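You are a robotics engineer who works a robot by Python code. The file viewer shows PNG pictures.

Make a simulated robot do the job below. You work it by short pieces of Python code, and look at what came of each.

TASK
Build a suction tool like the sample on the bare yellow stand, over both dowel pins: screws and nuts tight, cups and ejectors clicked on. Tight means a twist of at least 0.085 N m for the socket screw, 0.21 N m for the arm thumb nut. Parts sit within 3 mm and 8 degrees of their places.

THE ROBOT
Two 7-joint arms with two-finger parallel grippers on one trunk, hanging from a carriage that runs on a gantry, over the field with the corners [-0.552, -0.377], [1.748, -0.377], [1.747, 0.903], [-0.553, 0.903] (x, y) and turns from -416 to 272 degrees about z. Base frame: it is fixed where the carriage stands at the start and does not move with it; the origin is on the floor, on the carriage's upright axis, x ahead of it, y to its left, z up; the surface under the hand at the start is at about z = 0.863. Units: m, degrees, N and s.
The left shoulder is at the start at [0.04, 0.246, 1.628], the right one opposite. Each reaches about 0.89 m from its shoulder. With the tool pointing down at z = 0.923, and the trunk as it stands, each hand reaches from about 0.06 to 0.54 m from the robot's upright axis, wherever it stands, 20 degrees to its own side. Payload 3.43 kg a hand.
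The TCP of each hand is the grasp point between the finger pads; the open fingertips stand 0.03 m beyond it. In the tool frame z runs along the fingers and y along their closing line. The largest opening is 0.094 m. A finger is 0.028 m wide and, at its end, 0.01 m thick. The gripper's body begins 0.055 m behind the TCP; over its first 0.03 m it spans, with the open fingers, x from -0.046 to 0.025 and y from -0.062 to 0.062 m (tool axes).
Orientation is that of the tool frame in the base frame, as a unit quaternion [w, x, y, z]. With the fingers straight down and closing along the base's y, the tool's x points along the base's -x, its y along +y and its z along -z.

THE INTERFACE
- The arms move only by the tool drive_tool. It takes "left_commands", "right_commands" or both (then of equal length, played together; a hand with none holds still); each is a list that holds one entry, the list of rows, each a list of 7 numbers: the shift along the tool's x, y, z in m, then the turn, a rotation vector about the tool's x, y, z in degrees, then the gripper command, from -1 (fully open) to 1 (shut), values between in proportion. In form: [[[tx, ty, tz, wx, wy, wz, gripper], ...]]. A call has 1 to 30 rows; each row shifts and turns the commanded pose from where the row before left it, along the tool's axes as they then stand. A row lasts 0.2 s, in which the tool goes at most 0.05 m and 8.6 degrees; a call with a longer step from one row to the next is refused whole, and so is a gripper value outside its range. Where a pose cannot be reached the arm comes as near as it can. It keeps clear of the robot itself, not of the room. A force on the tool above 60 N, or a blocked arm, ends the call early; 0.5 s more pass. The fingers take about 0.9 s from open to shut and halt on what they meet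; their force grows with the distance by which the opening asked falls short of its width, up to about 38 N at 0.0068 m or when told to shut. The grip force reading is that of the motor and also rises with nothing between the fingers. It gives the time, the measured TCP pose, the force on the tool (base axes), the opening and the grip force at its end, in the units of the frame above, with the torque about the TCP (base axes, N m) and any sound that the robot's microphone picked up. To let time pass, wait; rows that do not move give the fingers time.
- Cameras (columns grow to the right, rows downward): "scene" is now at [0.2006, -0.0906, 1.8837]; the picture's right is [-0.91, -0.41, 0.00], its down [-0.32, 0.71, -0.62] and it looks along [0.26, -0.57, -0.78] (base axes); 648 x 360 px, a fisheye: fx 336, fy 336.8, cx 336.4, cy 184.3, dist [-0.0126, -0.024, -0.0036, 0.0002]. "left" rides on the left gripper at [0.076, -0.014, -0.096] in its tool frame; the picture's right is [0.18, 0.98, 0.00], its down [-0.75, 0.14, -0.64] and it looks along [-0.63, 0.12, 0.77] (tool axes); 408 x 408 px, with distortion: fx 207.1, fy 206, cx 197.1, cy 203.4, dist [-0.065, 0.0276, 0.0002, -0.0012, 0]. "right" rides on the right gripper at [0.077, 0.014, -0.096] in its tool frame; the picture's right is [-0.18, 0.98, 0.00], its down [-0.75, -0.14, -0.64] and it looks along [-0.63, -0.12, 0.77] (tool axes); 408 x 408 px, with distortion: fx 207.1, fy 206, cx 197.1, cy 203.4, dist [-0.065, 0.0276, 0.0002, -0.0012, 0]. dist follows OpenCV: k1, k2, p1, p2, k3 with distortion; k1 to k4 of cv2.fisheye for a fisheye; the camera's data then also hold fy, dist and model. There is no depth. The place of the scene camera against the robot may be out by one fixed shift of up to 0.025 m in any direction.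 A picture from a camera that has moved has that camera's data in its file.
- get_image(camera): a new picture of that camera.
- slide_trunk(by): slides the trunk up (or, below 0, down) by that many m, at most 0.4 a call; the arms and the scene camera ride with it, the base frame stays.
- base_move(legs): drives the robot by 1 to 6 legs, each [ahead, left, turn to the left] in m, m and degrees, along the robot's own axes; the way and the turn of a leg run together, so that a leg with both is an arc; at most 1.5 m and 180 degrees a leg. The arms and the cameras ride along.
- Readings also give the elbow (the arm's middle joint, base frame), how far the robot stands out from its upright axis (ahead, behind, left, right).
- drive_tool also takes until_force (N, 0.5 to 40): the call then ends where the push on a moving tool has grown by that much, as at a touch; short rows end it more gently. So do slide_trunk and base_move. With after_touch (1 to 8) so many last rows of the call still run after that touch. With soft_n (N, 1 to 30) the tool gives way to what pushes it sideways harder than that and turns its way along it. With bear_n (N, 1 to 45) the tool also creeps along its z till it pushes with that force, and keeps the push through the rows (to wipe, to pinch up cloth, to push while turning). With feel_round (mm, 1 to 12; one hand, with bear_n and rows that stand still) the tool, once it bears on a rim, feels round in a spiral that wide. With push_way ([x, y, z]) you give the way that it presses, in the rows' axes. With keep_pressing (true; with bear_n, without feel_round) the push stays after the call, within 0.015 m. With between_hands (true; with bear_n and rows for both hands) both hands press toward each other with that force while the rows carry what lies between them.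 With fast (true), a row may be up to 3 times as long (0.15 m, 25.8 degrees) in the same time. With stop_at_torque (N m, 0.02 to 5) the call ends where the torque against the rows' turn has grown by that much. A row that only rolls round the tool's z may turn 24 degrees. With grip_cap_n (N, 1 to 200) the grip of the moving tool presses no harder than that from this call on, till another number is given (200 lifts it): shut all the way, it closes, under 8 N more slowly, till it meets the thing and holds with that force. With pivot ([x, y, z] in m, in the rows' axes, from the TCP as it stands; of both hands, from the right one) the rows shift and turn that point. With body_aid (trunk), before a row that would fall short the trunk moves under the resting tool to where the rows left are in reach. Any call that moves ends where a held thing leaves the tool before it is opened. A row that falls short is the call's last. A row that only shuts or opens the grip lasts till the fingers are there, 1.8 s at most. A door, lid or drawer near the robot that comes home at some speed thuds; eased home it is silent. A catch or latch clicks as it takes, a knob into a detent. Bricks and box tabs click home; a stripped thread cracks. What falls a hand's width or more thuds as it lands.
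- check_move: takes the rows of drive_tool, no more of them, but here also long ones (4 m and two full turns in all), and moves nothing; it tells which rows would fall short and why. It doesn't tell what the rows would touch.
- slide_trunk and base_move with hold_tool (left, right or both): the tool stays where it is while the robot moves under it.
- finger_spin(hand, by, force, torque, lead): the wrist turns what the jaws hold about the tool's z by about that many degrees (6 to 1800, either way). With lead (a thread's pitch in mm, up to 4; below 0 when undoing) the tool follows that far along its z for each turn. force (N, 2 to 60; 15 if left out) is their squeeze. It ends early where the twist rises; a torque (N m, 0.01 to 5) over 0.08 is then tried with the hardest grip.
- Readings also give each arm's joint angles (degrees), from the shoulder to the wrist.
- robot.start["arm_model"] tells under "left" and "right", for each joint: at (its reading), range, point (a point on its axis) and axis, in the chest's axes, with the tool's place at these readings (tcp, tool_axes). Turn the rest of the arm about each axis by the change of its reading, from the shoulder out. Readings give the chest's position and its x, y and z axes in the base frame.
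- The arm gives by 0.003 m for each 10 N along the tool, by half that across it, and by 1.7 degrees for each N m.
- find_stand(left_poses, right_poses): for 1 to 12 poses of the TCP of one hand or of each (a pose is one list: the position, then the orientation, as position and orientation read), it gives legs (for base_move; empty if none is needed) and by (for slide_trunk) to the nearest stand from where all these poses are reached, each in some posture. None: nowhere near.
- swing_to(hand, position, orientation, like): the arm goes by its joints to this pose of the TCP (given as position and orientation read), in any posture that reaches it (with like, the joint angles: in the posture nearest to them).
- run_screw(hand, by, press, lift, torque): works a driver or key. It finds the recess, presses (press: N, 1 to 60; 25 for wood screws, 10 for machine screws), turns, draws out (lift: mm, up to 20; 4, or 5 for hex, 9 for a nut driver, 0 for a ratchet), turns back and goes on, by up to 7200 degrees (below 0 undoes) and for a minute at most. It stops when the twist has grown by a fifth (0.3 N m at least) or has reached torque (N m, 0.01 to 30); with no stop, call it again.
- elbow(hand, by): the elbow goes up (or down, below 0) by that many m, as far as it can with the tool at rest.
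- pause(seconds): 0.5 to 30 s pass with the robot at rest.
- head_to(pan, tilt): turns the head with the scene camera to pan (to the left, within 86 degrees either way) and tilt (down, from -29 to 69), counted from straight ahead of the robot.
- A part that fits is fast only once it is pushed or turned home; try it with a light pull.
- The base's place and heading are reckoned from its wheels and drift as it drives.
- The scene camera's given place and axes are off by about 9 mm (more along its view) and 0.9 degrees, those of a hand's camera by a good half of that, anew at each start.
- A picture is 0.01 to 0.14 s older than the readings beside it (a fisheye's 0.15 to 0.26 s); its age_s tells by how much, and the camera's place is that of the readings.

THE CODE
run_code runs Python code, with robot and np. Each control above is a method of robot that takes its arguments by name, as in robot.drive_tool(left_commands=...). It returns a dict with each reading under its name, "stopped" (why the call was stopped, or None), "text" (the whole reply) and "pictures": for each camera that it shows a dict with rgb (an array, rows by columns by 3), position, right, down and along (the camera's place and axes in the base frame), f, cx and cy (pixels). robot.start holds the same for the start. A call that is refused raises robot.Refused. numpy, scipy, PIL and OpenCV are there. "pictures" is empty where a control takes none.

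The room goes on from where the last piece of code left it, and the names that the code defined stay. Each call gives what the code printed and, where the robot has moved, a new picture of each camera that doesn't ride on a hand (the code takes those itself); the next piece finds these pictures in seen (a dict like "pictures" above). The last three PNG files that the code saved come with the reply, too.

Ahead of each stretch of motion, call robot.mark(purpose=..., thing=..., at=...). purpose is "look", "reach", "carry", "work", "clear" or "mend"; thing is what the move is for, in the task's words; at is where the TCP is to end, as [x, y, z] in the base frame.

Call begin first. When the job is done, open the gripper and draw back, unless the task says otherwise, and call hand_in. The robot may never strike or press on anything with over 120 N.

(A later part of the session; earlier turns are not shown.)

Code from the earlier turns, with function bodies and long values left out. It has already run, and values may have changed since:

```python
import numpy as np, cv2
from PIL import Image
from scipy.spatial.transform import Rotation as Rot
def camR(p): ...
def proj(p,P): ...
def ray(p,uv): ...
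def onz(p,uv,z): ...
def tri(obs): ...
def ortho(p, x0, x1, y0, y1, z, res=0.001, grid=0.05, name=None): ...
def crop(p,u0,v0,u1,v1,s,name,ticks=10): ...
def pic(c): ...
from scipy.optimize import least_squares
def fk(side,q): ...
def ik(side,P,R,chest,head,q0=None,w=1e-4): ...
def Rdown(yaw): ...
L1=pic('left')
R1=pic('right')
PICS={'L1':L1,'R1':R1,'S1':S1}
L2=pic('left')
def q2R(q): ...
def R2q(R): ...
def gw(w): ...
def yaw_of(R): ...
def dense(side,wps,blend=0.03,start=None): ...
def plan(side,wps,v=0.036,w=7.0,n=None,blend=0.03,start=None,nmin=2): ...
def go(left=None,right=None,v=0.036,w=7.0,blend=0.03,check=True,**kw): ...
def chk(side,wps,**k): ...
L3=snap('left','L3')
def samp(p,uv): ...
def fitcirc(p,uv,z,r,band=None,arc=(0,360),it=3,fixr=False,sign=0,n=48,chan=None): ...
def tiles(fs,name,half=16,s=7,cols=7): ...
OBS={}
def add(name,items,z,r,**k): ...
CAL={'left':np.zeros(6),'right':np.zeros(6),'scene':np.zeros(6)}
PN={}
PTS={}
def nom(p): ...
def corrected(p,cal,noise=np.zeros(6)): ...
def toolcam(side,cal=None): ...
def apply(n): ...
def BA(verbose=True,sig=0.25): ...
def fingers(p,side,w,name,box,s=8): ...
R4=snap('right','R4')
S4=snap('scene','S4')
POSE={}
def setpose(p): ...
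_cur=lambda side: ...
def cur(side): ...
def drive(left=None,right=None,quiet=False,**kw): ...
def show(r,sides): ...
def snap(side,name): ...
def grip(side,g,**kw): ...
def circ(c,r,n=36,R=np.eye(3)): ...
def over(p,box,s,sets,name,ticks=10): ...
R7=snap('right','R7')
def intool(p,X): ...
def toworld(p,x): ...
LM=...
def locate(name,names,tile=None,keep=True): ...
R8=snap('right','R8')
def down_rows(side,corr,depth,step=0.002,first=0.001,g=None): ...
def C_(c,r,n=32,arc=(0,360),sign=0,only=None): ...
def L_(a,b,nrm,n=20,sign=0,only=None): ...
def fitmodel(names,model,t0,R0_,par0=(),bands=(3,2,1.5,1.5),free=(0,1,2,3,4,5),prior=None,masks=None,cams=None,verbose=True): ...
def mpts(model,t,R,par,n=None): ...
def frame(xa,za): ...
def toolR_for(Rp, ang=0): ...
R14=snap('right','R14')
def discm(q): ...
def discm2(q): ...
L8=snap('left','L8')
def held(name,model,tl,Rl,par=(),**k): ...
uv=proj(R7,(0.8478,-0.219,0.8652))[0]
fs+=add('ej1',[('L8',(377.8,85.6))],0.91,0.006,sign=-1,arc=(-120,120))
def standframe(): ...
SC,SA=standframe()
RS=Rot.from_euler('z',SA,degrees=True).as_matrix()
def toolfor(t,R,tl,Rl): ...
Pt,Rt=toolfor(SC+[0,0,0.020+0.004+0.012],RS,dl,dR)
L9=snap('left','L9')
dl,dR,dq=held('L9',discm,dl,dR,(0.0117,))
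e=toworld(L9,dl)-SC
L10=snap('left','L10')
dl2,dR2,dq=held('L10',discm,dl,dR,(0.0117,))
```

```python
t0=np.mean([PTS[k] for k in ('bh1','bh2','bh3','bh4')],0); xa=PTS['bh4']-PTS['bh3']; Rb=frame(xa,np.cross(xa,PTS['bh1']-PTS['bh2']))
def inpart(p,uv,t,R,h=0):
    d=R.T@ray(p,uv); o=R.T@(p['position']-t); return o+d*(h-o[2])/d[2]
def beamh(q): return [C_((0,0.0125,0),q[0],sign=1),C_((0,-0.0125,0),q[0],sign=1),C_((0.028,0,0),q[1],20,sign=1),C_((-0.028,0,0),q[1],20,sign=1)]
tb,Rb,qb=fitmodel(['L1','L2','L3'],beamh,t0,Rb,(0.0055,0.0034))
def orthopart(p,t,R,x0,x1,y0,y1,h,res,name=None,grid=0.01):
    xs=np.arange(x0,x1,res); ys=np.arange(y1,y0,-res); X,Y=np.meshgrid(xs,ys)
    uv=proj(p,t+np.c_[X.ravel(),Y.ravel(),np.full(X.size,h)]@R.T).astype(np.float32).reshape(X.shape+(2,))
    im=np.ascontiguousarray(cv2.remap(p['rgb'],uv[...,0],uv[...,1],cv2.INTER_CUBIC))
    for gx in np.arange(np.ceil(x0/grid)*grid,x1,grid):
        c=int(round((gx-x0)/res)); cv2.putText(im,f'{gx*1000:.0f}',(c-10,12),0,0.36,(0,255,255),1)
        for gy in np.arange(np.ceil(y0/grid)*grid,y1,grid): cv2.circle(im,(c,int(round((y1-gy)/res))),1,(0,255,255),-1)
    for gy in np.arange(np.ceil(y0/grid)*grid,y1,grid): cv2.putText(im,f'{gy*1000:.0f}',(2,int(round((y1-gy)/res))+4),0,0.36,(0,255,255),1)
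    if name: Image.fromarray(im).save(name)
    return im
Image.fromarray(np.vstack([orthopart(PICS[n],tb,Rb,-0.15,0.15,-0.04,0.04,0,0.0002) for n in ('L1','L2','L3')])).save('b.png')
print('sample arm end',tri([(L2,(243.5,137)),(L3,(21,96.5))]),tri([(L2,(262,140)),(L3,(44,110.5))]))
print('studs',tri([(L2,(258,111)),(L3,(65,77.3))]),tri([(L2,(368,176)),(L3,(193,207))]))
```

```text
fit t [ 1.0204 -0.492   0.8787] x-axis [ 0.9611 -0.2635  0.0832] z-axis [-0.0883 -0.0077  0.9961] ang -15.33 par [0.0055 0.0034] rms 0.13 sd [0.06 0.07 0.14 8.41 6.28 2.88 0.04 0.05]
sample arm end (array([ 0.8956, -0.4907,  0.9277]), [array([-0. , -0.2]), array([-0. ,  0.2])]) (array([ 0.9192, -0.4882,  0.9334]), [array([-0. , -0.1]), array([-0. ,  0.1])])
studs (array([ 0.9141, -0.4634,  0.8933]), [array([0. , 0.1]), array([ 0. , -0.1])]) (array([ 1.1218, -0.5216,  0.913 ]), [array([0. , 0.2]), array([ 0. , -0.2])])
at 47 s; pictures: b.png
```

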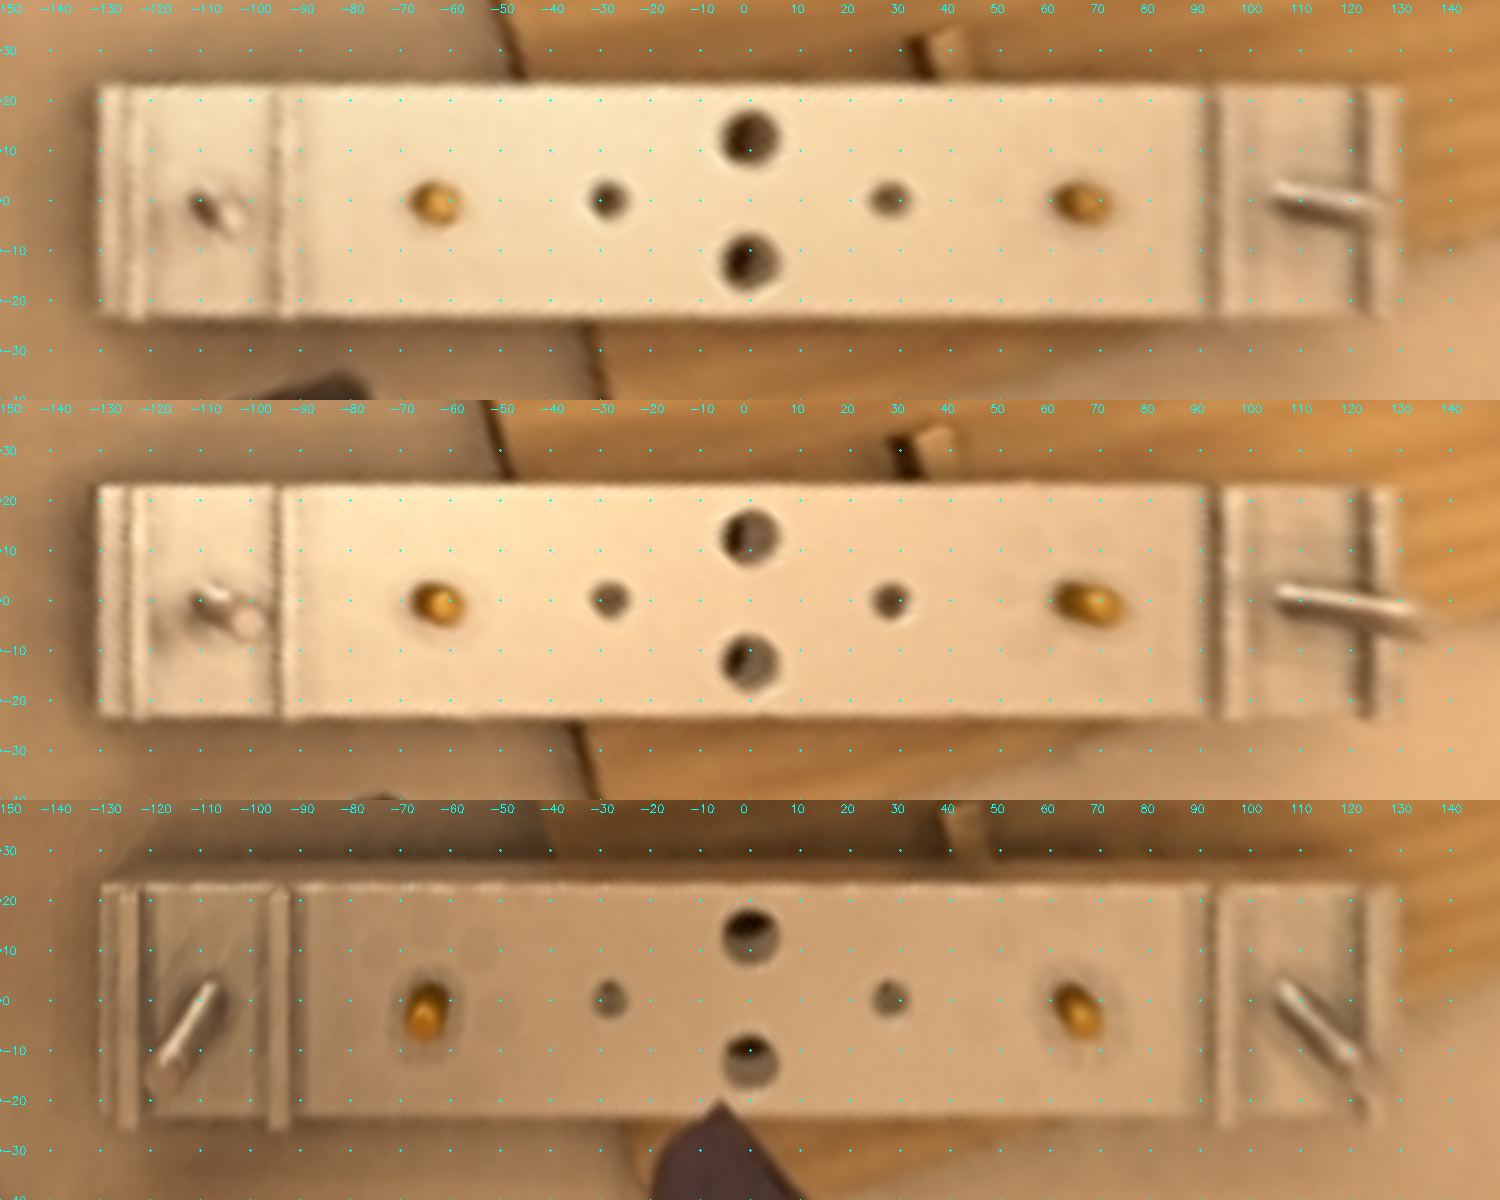

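```python
P,R=cur('left')
robot.mark(purpose="clear",thing="blue adapter disc",at=[P[0],P[1],0.98])
grip('left',-1.0,quiet=True); POSE['left']=(P,R)
Rg=toolR_for(Rb,-90); n_=Rb[:,2]; print(yaw_of(Rg))
Ph=tb+n_*0.075
robot.mark(purpose="reach",thing="beam",at=list(map(float,tb+n_*0.022)))
go(left=[((P[0],P[1],0.98),Rdown(-97)),((1.0,-0.42,0.985),Rdown(-178),gw(0.07)),(Ph,Rg,gw(0.07))],blend=0.02,w=8)
L11=snap('left','L11')
over(L11,(0,0,408,300),3.6,mpts(beamh,tb,Rb,qb),'l.png',20);
```

```text
-195.18747452173136
t=51.6 left P [1.0137, -0.4909, 0.9546] yaw -195.1 z-axis [ 0.087  0.003 -0.996] F [-0.1, 0.4, 0.2] T [-0.01, 0.01, 0.03] w 0.0698 gf 0.1 q [27.5, 0.6, -15.4, 56.7, -27.7, -84.0, -63.3]
L11 pose [ 1.0148 -0.4909  0.9556] yaw -195.01 z [ 0.0866  0.0058 -0.9962]
at 52 s; pictures: scene, l.png
```

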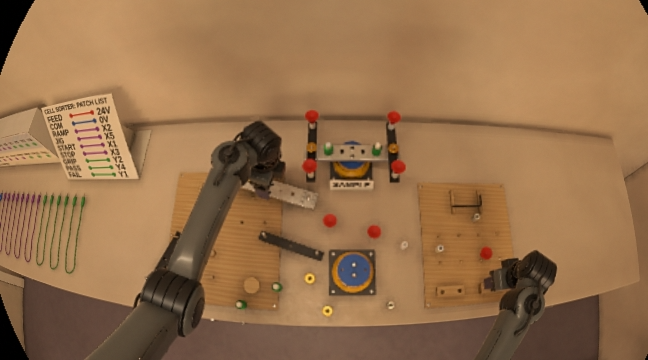

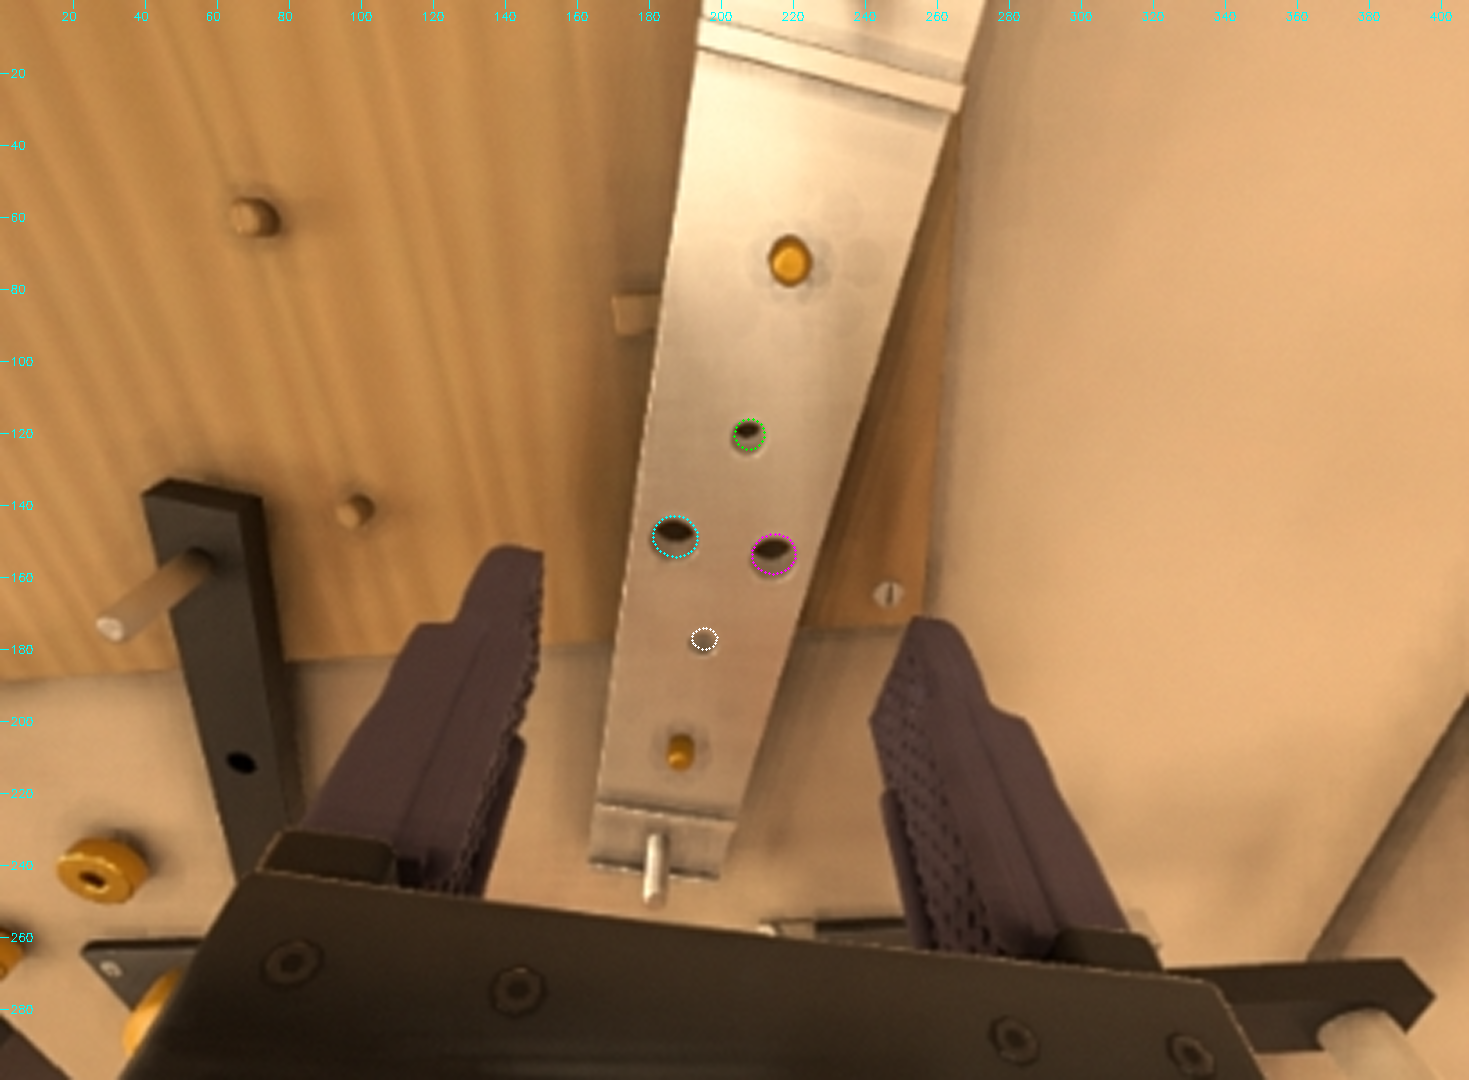

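```python
fs=[]
for k,rr in (('bh1',0.0055),('bh2',0.0055),('bh3',0.0034),('bh4',0.0034)): fs+=add(k,[('L11',proj(L11,PTS[k])[0])],PTS[k][2],rr,sign=1,band=0.0012)
fs+=add('nut1',[('L11',(25.5,244))],0.872,0.0045,sign=1)
fs+=add('bs3',[('L11',(246.5,165)),('L2',(284.5,157)),('L1',(267.2,132))],0.865,0.004,chan=(1,0,-1),fixr=True)
fs+=add('armA_h',[('L11',(66.7,211.7)),('L1',(293.3,7))],0.873,0.0045,sign=1)
tiles(fs,'t.png')
BA(verbose=['bh1','bh2','bh3','bh4','nut1','bs3','armA_h']); setpose(L11)
def beamm(q): return [C_((0,0.0125,0),0.0055,sign=1),C_((0,-0.0125,0),0.0055,sign=1),C_((0.028,0,0),0.0034,20,sign=1),C_((-0.028,0,0),0.0034,20,sign=1),
   L_((0.03,-q[0],0),(0.088,-q[0],0),(0,-1,0),sign=-1),L_((-0.088,q[0],0),(-0.03,q[0],0),(0,1,0)),L_((0.065,q[0],0),(0.088,q[0],0),(0,1,0),10,sign=-1)]
tb,Rb,qb=fitmodel(['L11','L2'],beamm,tb,Rb,(0.0235,),bands=(2,1.5,1.2))
over(L11,(160,100,250,200),11,mpts(beamm,tb,Rb,qb)+[circ(tb+Rb@[0,s*0.0125,-0.010],0.0055,R=Rb) for s in (1,-1)],'l.png');
```

```text
left [-1.  -4.1 -1.1] [0.09 0.21 0.28] +- [0.5 0.5 0.6] [0.14 0.12 0.08]
right [ 2.1  0.4 -1.9] [-0.42  0.03  0.03] +- [0.4 0.4 0.6] [0.13 0.11 0.07]
scene [-0. -0.  0.] [-0. -0. -0.] +- [20. 20. 20.] [0.69 0.69 0.69]
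bh1 [ 1.0232 -0.4796  0.8806] [0.5 0.4 1. ] {'L1': 0.05, 'L2': 0.02, 'L3': 0.06, 'L11': 0.03}
bh2 [ 1.0167 -0.5038  0.8798] [0.5 0.4 1. ] {'L1': 0.04, 'L2': 0.04, 'L3': 0.07, 'L11': 0.06}
bh3 [ 0.993  -0.4841  0.8778] [0.5 0.4 1. ] {'L1': 0.18, 'L2': 0.07, 'L3': 0.05, 'L11': 0.12}
bh4 [ 1.0469 -0.499   0.8822] [0.5 0.4 1.1] {'L1': 0.06, 'L2': 0.18, 'L3': 0.13, 'L11': 0.03}
nut1 [ 0.9073 -0.2503  0.8725] [0.5 0.4 1. ] {'L8': 0.06, 'L11': 0.09}
bs3 [ 0.998  -0.5361  0.8629] [0.5 0.5 1.2] {'L11': 0.13, 'L2': 0.25, 'L1': 0.06}
armA_h [ 0.9583 -0.3341  0.8741] [0.5 0.5 1.1] {'L11': 0.02, 'L1': 0.02}
{'R2': [0.5, 0.1, 0.3], 'R3': [-0.3, 0.1, -0.1], 'R4': [-0.1, 0.6, 0.4], 'R5': [0.3, -0.1, 0.2], 'R6': [0.3, -0.3, -0.1], 'R7': [-0.3, 0.3, -0.3], 'R8': [0.3, 0.2, 0.4], 'R9': [1.0, -0.5, -0.3]}
fit t [ 1.02   -0.4917  0.8802] x-axis [ 0.9613 -0.2639  0.079 ] z-axis [-0.082  -0.0002  0.9966] ang -15.35 par [0.0231] rms 0.18 sd [0.04 0.04 0.09 7.11 4.41 0.75 0.05]
at 52 s; pictures: t.png, l.png
```

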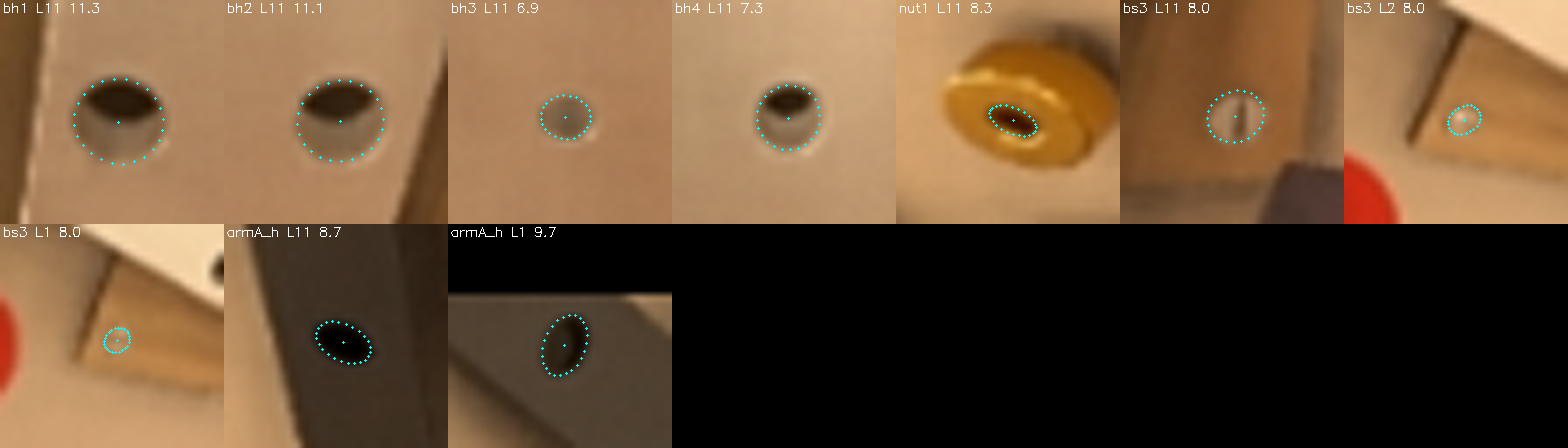

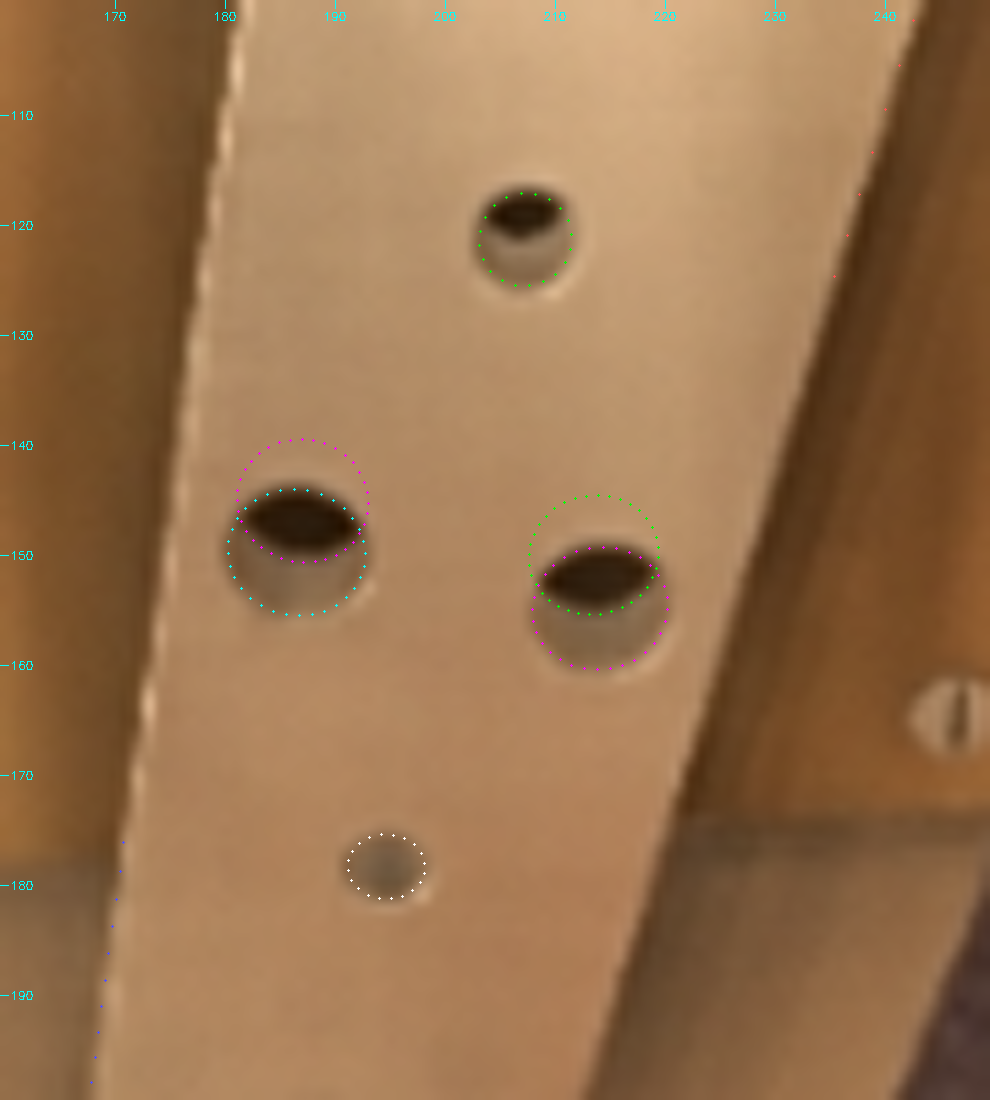

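```python
Rg=toolR_for(Rb,-90); n_=Rb[:,2]; Pg=tb+n_*0.022
robot.mark(purpose="reach",thing="beam",at=list(map(float,Pg)))
go(left=[(Pg+n_*0.025,Rg,gw(0.064)),(Pg,Rg)],v=0.014,blend=0.01)
L12=snap('left','L12')
bl,bR,bq=held('L12',beamm,intool(L12,tb),L12['TR'].T@Rb,(0.0231,))
over(L12,(100,20,300,260),5,mpts(beamm,toworld(L12,bl),L12['TR']@bR,bq),'l.png');
```

```text
t=53.0 left P [1.0186, -0.4912, 0.9022] yaw -195.5 z-axis [ 0.085  0.001 -0.996] F [0.9, -0.2, 0.3] T [0.03, 0.06, 0.0] w 0.064 gf 0.1 q [31.3, 1.1, -21.2, 42.6, -23.2, -72.1, -64.9]
L12 pose [ 1.0183 -0.4912  0.9017] yaw -195.63 z [ 0.0876 -0.0022 -0.9962]
L12 in tool [-0.77  0.47 22.11] z [ 0.0087 -0.0121 -0.9999] x [ 1.     -0.0023  0.0088] par [0.023] | world [ 1.0194 -0.4915  0.8796] z [-0.076   0.0115  0.997 ] ang -15.60
at 53 s; pictures: scene, l.png
```

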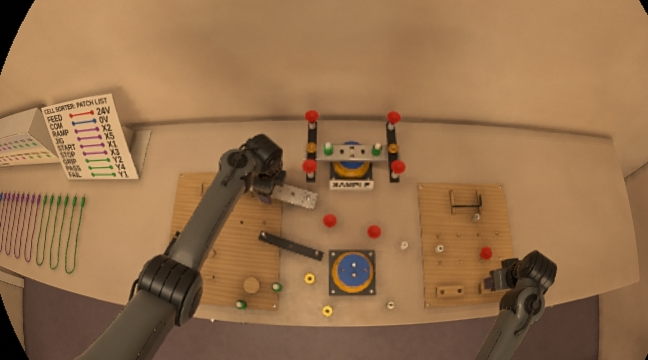

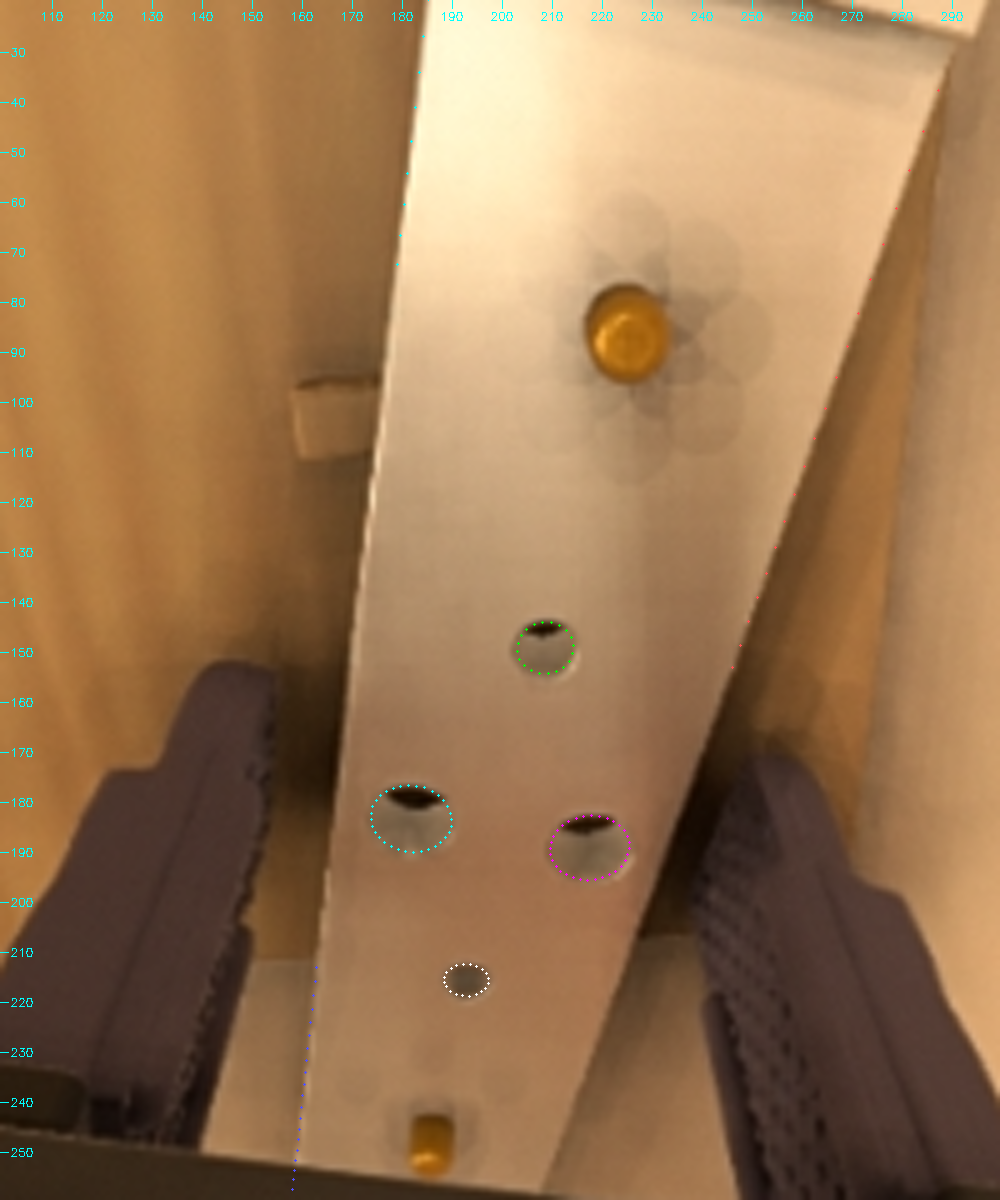

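```python
P,R=cur('left')
grip('left',1.0); POSE['left']=(P,R)
Pt,Rt=toolfor(SC+[0,0,0.020+0.006+0.012],RS,np.array([bl[0],0,bl[2]]),frame((1,0,0),(0.004,0,-1)))
robot.mark(purpose="carry",thing="beam",at=list(map(float,Pt)))
go(left=[(P+[0.002,0.004,0.015],R),(P+[0.002,0.03,0.065],Rdown(-193)),((0.83,-0.29,0.98),Rdown(-181)),(Pt+[0,0,0.008],Rt),(Pt,Rt)],blend=0.025,v=0.03)
L13=snap('left','L13')
LM['nut1']=(0.0047,1)
bl,bR,bq=held('L13',beamm,bl,bR,(0.0231,))
over(L13,(0,0,408,300),3.6,mpts(beamm,toworld(L13,bl),L13['TR']@bR,bq)+[circ(PTS[k],LM[k][0],16) for k in ('st_b3','st_b4','st_b1','st_b2','nut1')]+[circ(SC+[0,0,0.012],0.04,60)],'l.png',20);
```

```text
t=54.1 left P [1.0183, -0.4914, 0.9023] yaw -195.5 z-axis [ 0.089  0.    -0.996] F [-0.1, 1.0, -0.2] T [-0.06, -0.19, -0.01] w 0.046 gf 38.1 q [31.4, 1.0, -21.2, 42.6, -23.1, -72.1, -64.9]
t=57.3 left P [0.7968, -0.2682, 0.9684] yaw -180.1 z-axis [ 0.002 -0.    -1.   ] F [0.3, 0.0, -4.2] T [0.02, -0.01, 0.02] w 0.046 gf 38.6 q [4.6, -5.2, -42.9, 85.1, -19.2, -92.4, -26.9]
L13 pose [ 0.7979 -0.2677  0.9678] yaw -180.13 z [ 0.0039 -0.     -1.    ]
L13 in tool [-0.85  0.24 21.91] z [ 0.0209  0.0205 -0.9996] x [0.9998 0.001  0.0209] par [0.0233] | world [ 0.7972 -0.268   0.9459] z [ 0.017  -0.0206  0.9996] ang -0.18
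at 57 s; pictures: scene, l.png
```

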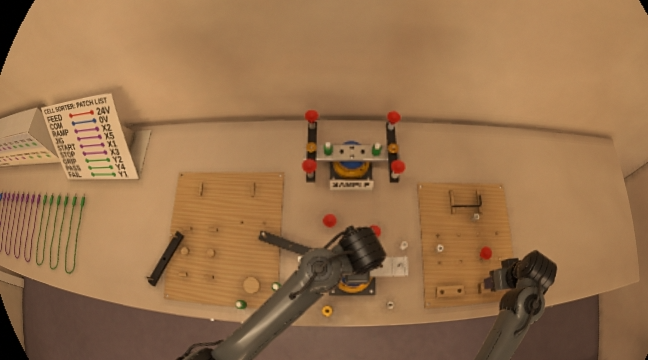

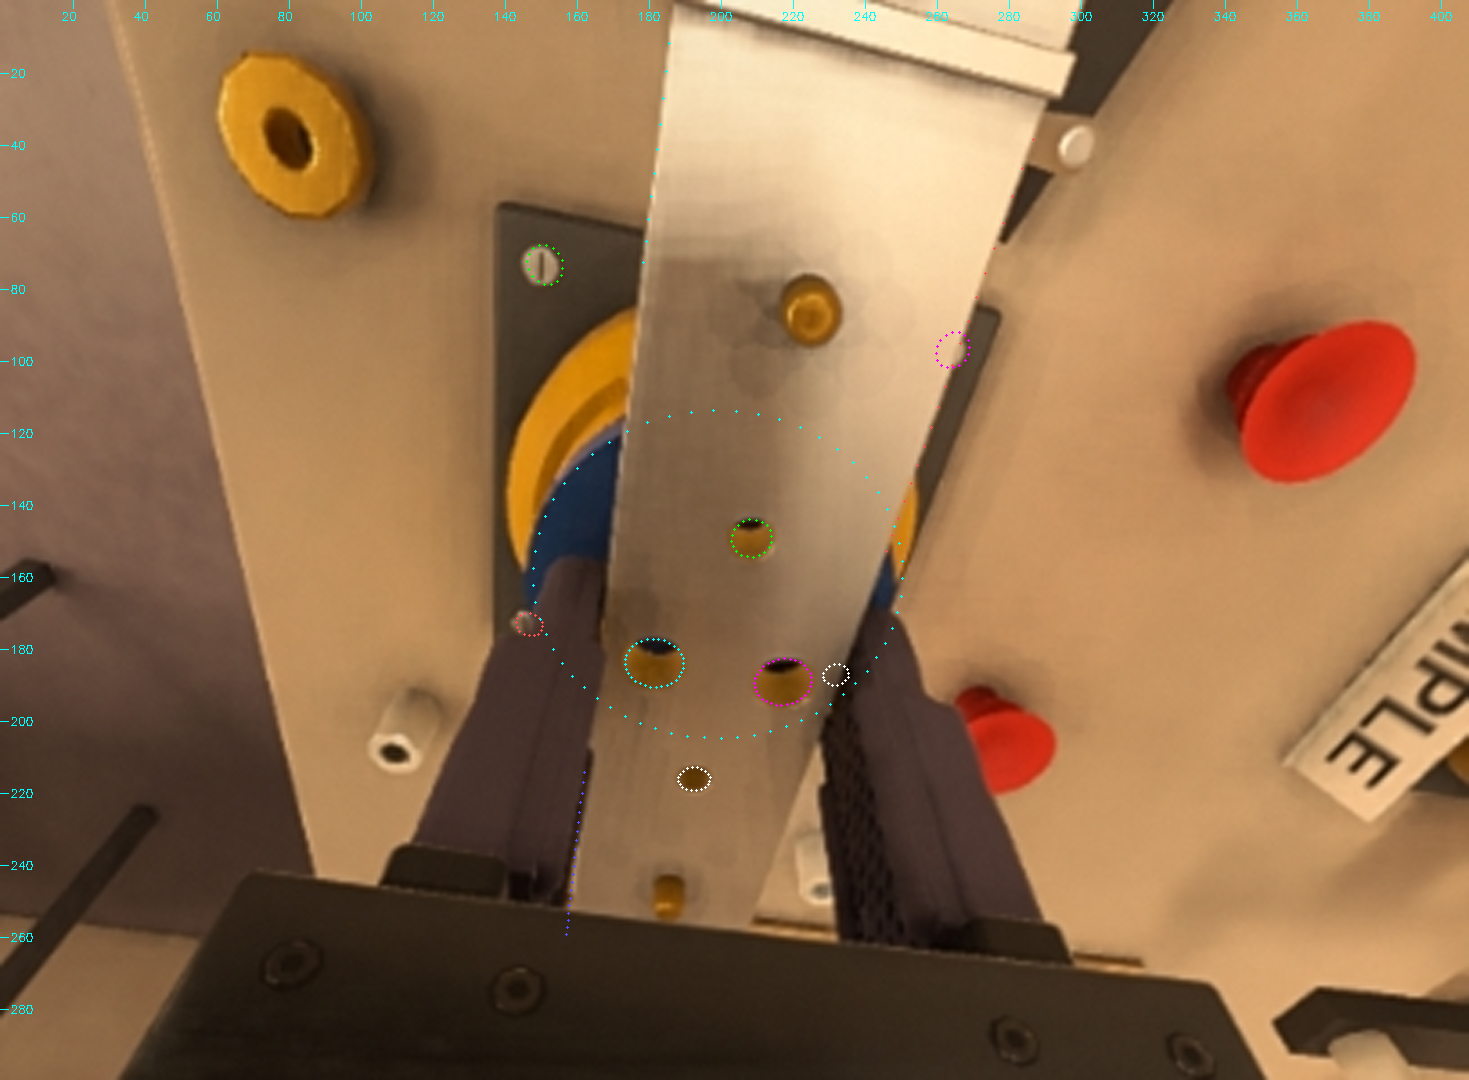

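```python
def locate(name,names,tile=None,keep=True):
    p=PICS[name]; fs=[]; good=[]
    for k in names:
        uv=proj(p,PTS[k])[0]
        if not (8<uv[0]<400 and 8<uv[1]<400): continue
        kw=dict(chan=LM[k][1]) if np.ndim(LM[k][1]) else dict(sign=LM[k][1])
        if len(LM[k])>2:   # only the arc away from the camera is a clean edge
            d=PTS[k]-p['position']; a=np.degrees(np.arctan2(d[1],d[0])); kw['arc']=(a-LM[k][2],a+LM[k][2])
        f=fitcirc(p,uv,PTS[k][2],LM[k][0],it=4,band=0.002,**kw)
        ok=abs(f['r']-LM[k][0])<0.0004 and f['rms']<0.3
        fs.append((f"{k} {f['r']*2000:.1f} {f['rms']:.2f} {'' if ok else 'BAD'}",f))
        if ok: good.append((k,f['uv']))
    if tile and fs: tiles(fs,tile,half=28,s=5,cols=5)
    if not good: print('no landmarks'); return
    X=np.array([PTS[k] for k,_ in good]); U=np.array([u for _,u in good])
    def f(nz): return np.r_[(proj(corrected(p,CAL[p['side']],nz)[0],X)-U).ravel()/0.15,nz/np.array([0.0006]*3+[0.0012]*3)]
    s=least_squares(f,np.zeros(6),x_scale=1e-3); PN[name]=s.x; apply(name); setpose(p)
    if keep:
        for k,u in good: OBS[k][name]=u
    print(name,'located',p['TP'],'z',p['TR'][:,2],'yaw %.2f'%yaw_of(p['TR']),'with',[k for k,_ in good],'res',np.round(np.abs(s.fun[:-6]).max()*0.15,2),'shift',np.round(s.x[:3]*1000,1))
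LM['cup900']=(0.0177,(-.5,1,.5),125)
locate('L13',['st_b4','cup900'],'t.png')
SC,SA=standframe(); print(SC,SA)
print('beam - stand',(toworld(L13,bl)-SC)*1000, np.degrees(np.arctan2(*(L13['TR']@bR)[1::-1,0])))
over(L13,(130,100,270,220),9,[circ(SC+[0,0,0.012],0.04,90),circ(PTS['st_b2'],0.004)]+[circ(SC+[0,s*0.0125,0.02],0.005) for s in (1,-1)],'l.png');
```

```text
L13 located [ 0.798  -0.2684  0.9667] z [ 0.0042 -0.0006 -1.    ] yaw -180.23 with ['st_b4', 'cup900'] res 0.11 shift [ 0.  -0.8 -1.1]
[ 0.7982 -0.2674  0.907 ] -0.296530628570644
beam - stand [-0.9104 -1.2862 37.7415] -0.28342084142123675
at 57 s; pictures: t.png, l.png
```

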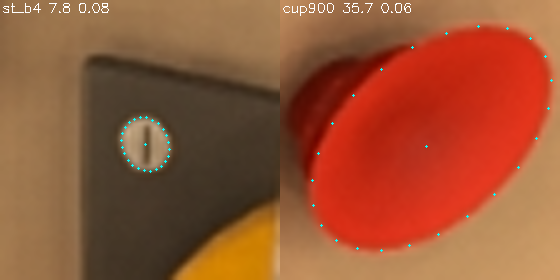

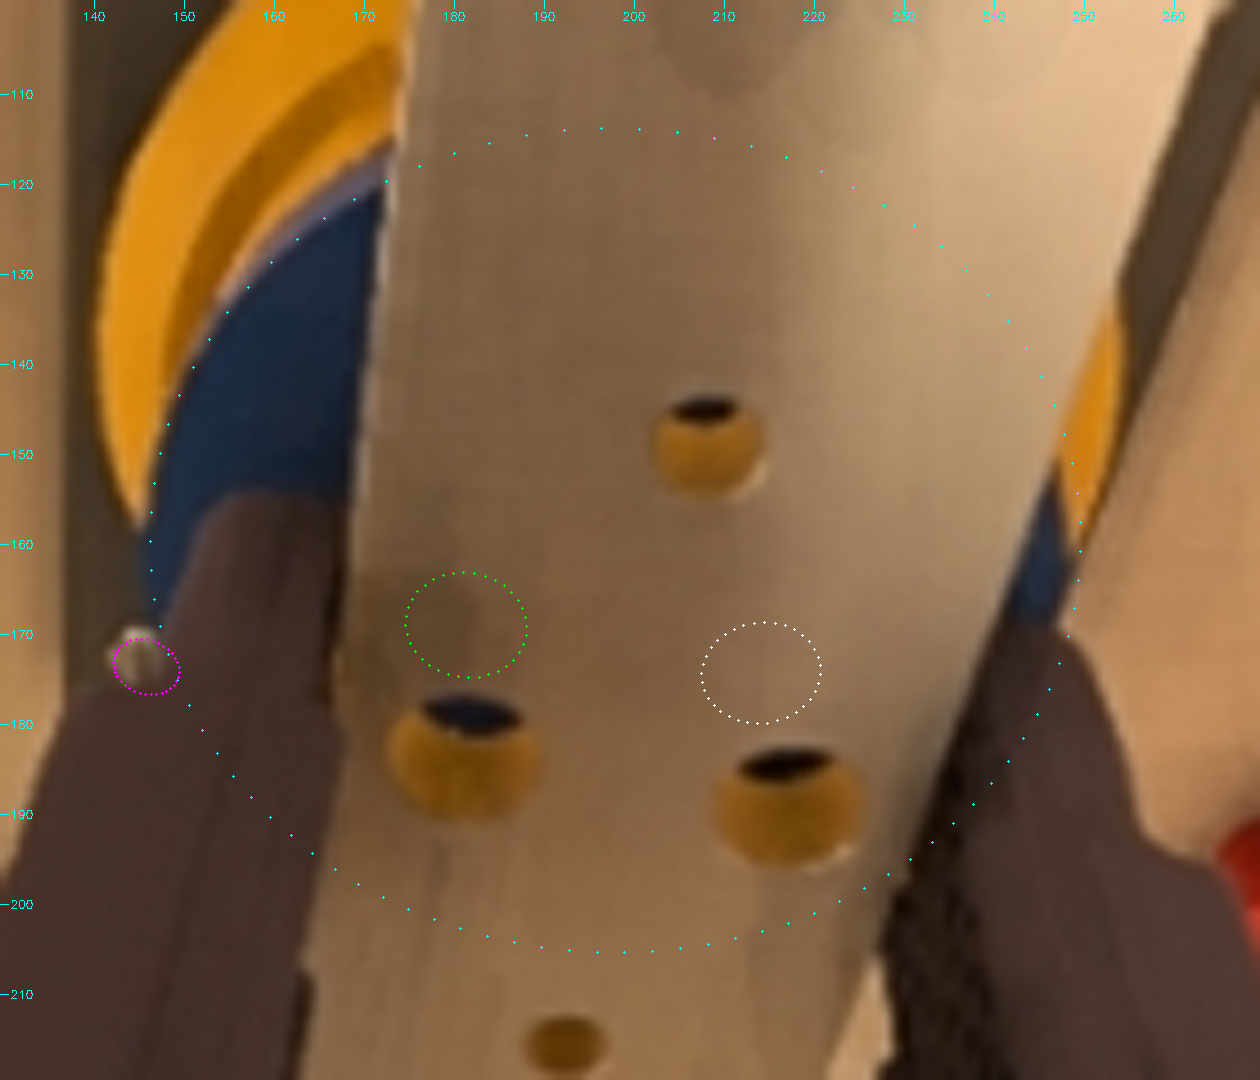

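```python
e=np.array([-0.001,-0.0018,0])
robot.mark(purpose="work",thing="beam over the dowel pins",at=[0.799,-0.2672,0.953])
r=drive(left=down_rows('left',-e,0.019,step=0.002,first=0.002),until_force=10)
L14=snap('left','L14'); locate('L14',['st_b4','cup900'])
bl2,bR2,bq=held('L14',beamm,bl,bR,(0.0231,))
print('beam - stand',(toworld(L14,bl2)-SC)*1000)
over(L14,(130,100,270,230),9,[circ(SC+[0,0,0.012],0.04,90)]+[circ(SC+[0,s*0.0125,0.02],0.004) for s in (1,-1)],'l.png');
```

```text
t=59.4 left P [0.7983, -0.2684, 0.9526] yaw -180.2 z-axis [ 0.004 -0.    -1.   ] F [1.6, 1.6, 4.8] T [-0.13, -0.01, 0.0] w 0.046 gf 37.6 q [5.1, -4.7, -43.8, 82.8, -18.9, -90.0, -26.4]
L14 pose [ 0.7989 -0.2666  0.9523] yaw -180.19 z [ 0.0059  0.0007 -1.    ]
L14 located [ 0.7991 -0.2675  0.9519] z [ 0.0062 -0.0001 -1.    ] yaw -180.26 with ['st_b4', 'cup900'] res 0.07 shift [ 0.2 -0.9 -0.5]
L14 in tool [-0.35  0.12 21.13] z [ 0.0129  0.0188 -0.9997] x [ 0.9999 -0.0005  0.0129] par [0.023] | world [ 0.7989 -0.2676  0.9307] z [ 0.0067 -0.0188  0.9998] ang -0.23
beam - stand [ 0.7256 -0.2412 23.7288]
at 59 s; pictures: scene, l.png
```

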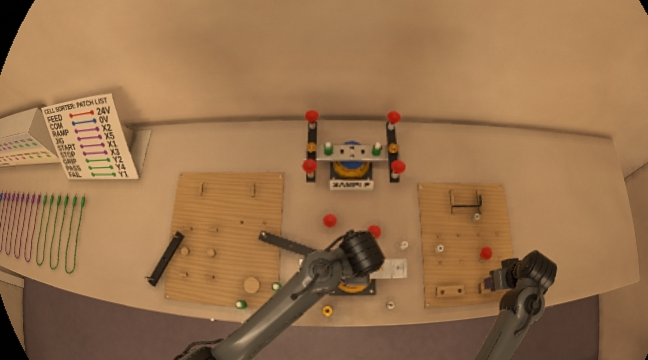

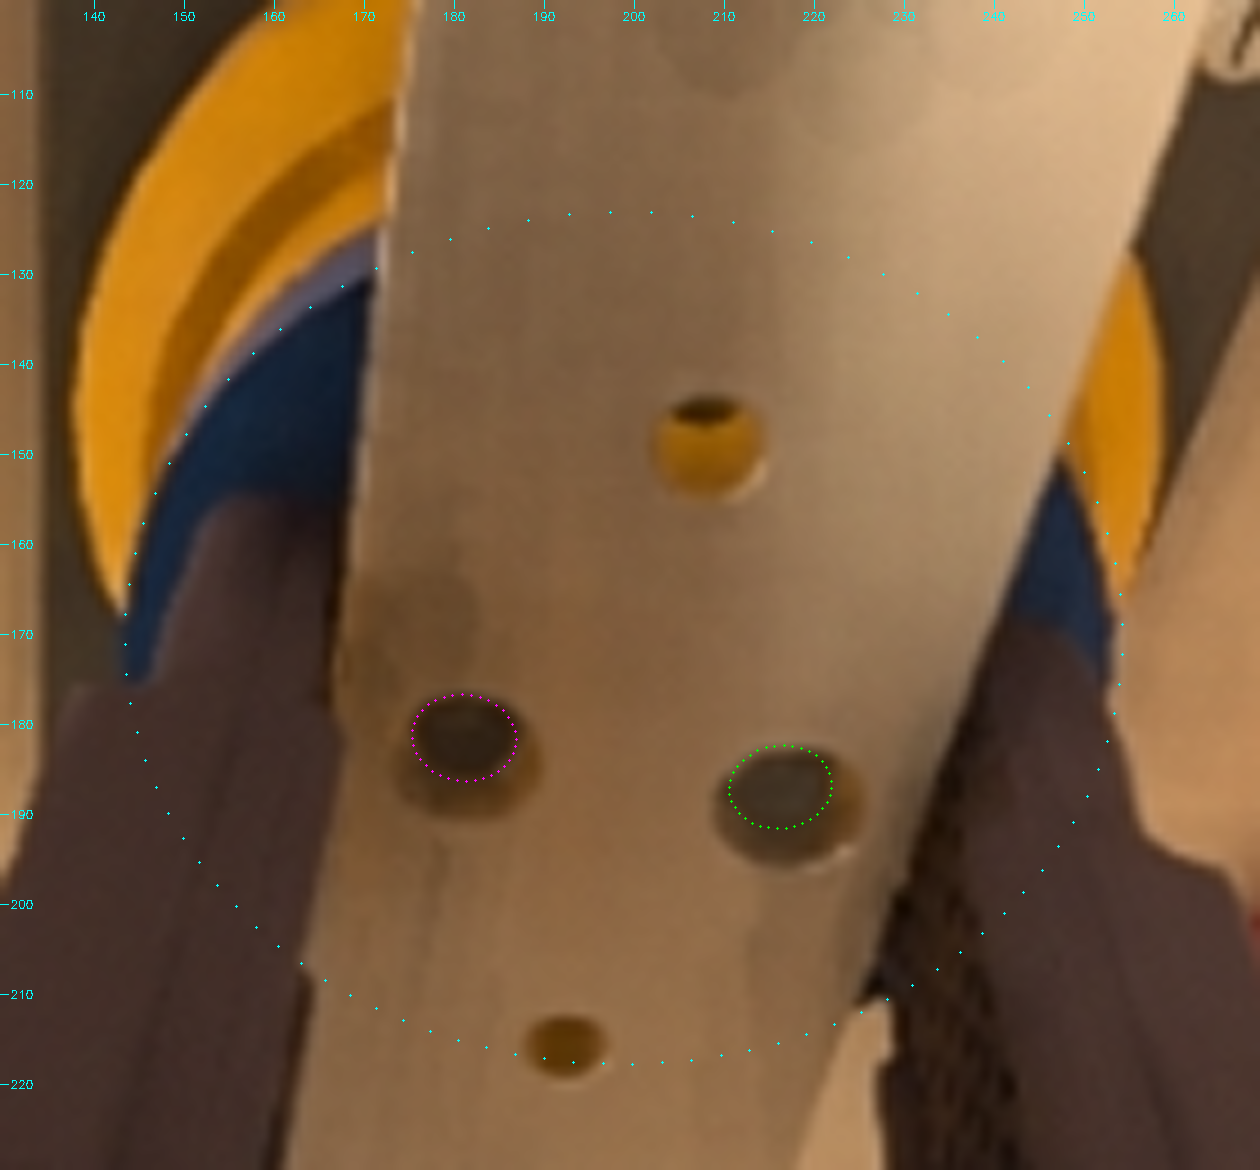

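```python
LM['nut1']=(0.0047,1)
fs=add('nut2',[('L13',(79.7,38.3))],0.8725,0.0047,sign=1); print(fs[0][1]['c'])
for n in ('L8','L9','L10','R7','R8','R12'): print(n,proj(PICS[n],fs[0][1]['c'])[0])
f=add('sp_d',[('L13',(109,208.7)),('R3',(350.7,58))],0.883,0.0043,sign=1); print(tri([(PICS[n],u) for n,u in OBS['sp_d'].items()]))
print('cup790',onz(R4,OBS['cup790']['R4'],0.886),'ej1',tri([(L8,(378,85.5)),(S4,(277.5,287))]))
print('sample far cup',tri([(L1,(219.5,203.3)),(L2,(225.3,252))]),'near',tri([(L1,(241.5,134)),(L2,(258.7,173.5))]))
print('sample ej',tri([(L1,(204.6,161)),(L2,(206.6,203))]),tri([(L1,(134.6,150.5)),(R1,(390.5,188))]), 'nut',tri([(L1,(111.7,144)),(R1,(358,187.6))]))
print('armA pin',tri([(L11,(30.6,174.2)),(L3,(209.5,50.3)),(L2,(397.7,30.7)),(L8,(319.6,224))]))
n1=PTS['nut1']
a=over(L11,(5,220,55,265),14,[circ(n1,0.014),circ(n1-[0,0,0.009],0.014),circ(n1-[0,0,0.0155],0.008)],None)
b=crop(R14,115,128,205,173,14,None)
Image.fromarray(a).save('a.png'); Image.fromarray(b).save('b.png'); crop(L3,50,35,110,110,13,'c.png');
```

```text
[ 0.8619 -0.1678  0.8725]
L8 [230.1488 -94.9227]
L9 [311.9491  29.9328]
L10 [332.2193  24.6878]
R7 [225.2111 -68.6193]
R8 [228.5887 -72.3563]
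R12 [262.3716   1.7097]
(array([ 0.7037, -0.1801,  0.8825]), [array([0.2, 0. ]), array([ 0.2, -0.2])])
cup790 [ 0.7409 -0.3702  0.886 ] ej1 (array([ 1.0182, -0.2236,  0.8696]), [array([-0.2,  0.4]), array([0. , 0.1])])
sample far cup (array([ 0.9054, -0.6484,  0.9972]), [array([-0.,  0.]), array([ 0., -0.])]) near (array([ 0.9069, -0.5055,  0.9934]), [array([ 0., -0.]), array([-0.,  0.])])
sample ej (array([ 0.8605, -0.5709,  0.9785]), [array([-0.,  0.]), array([ 0., -0.])]) (array([ 0.7343, -0.5754,  0.9718]), [array([-0.1,  0.2]), array([ 0.1, -0.2])]) nut (array([ 0.6897, -0.5756,  0.9587]), [array([ 0., -0.]), array([-0.,  0.])])
armA pin (array([ 1.0248, -0.3557,  0.913 ]), [array([ 0.1, -0.1]), array([-0.1, -0.1]), array([ 0.3, -0.1]), array([-0.2,  0. ])])
at 59 s; pictures: a.png, b.png, c.png
```

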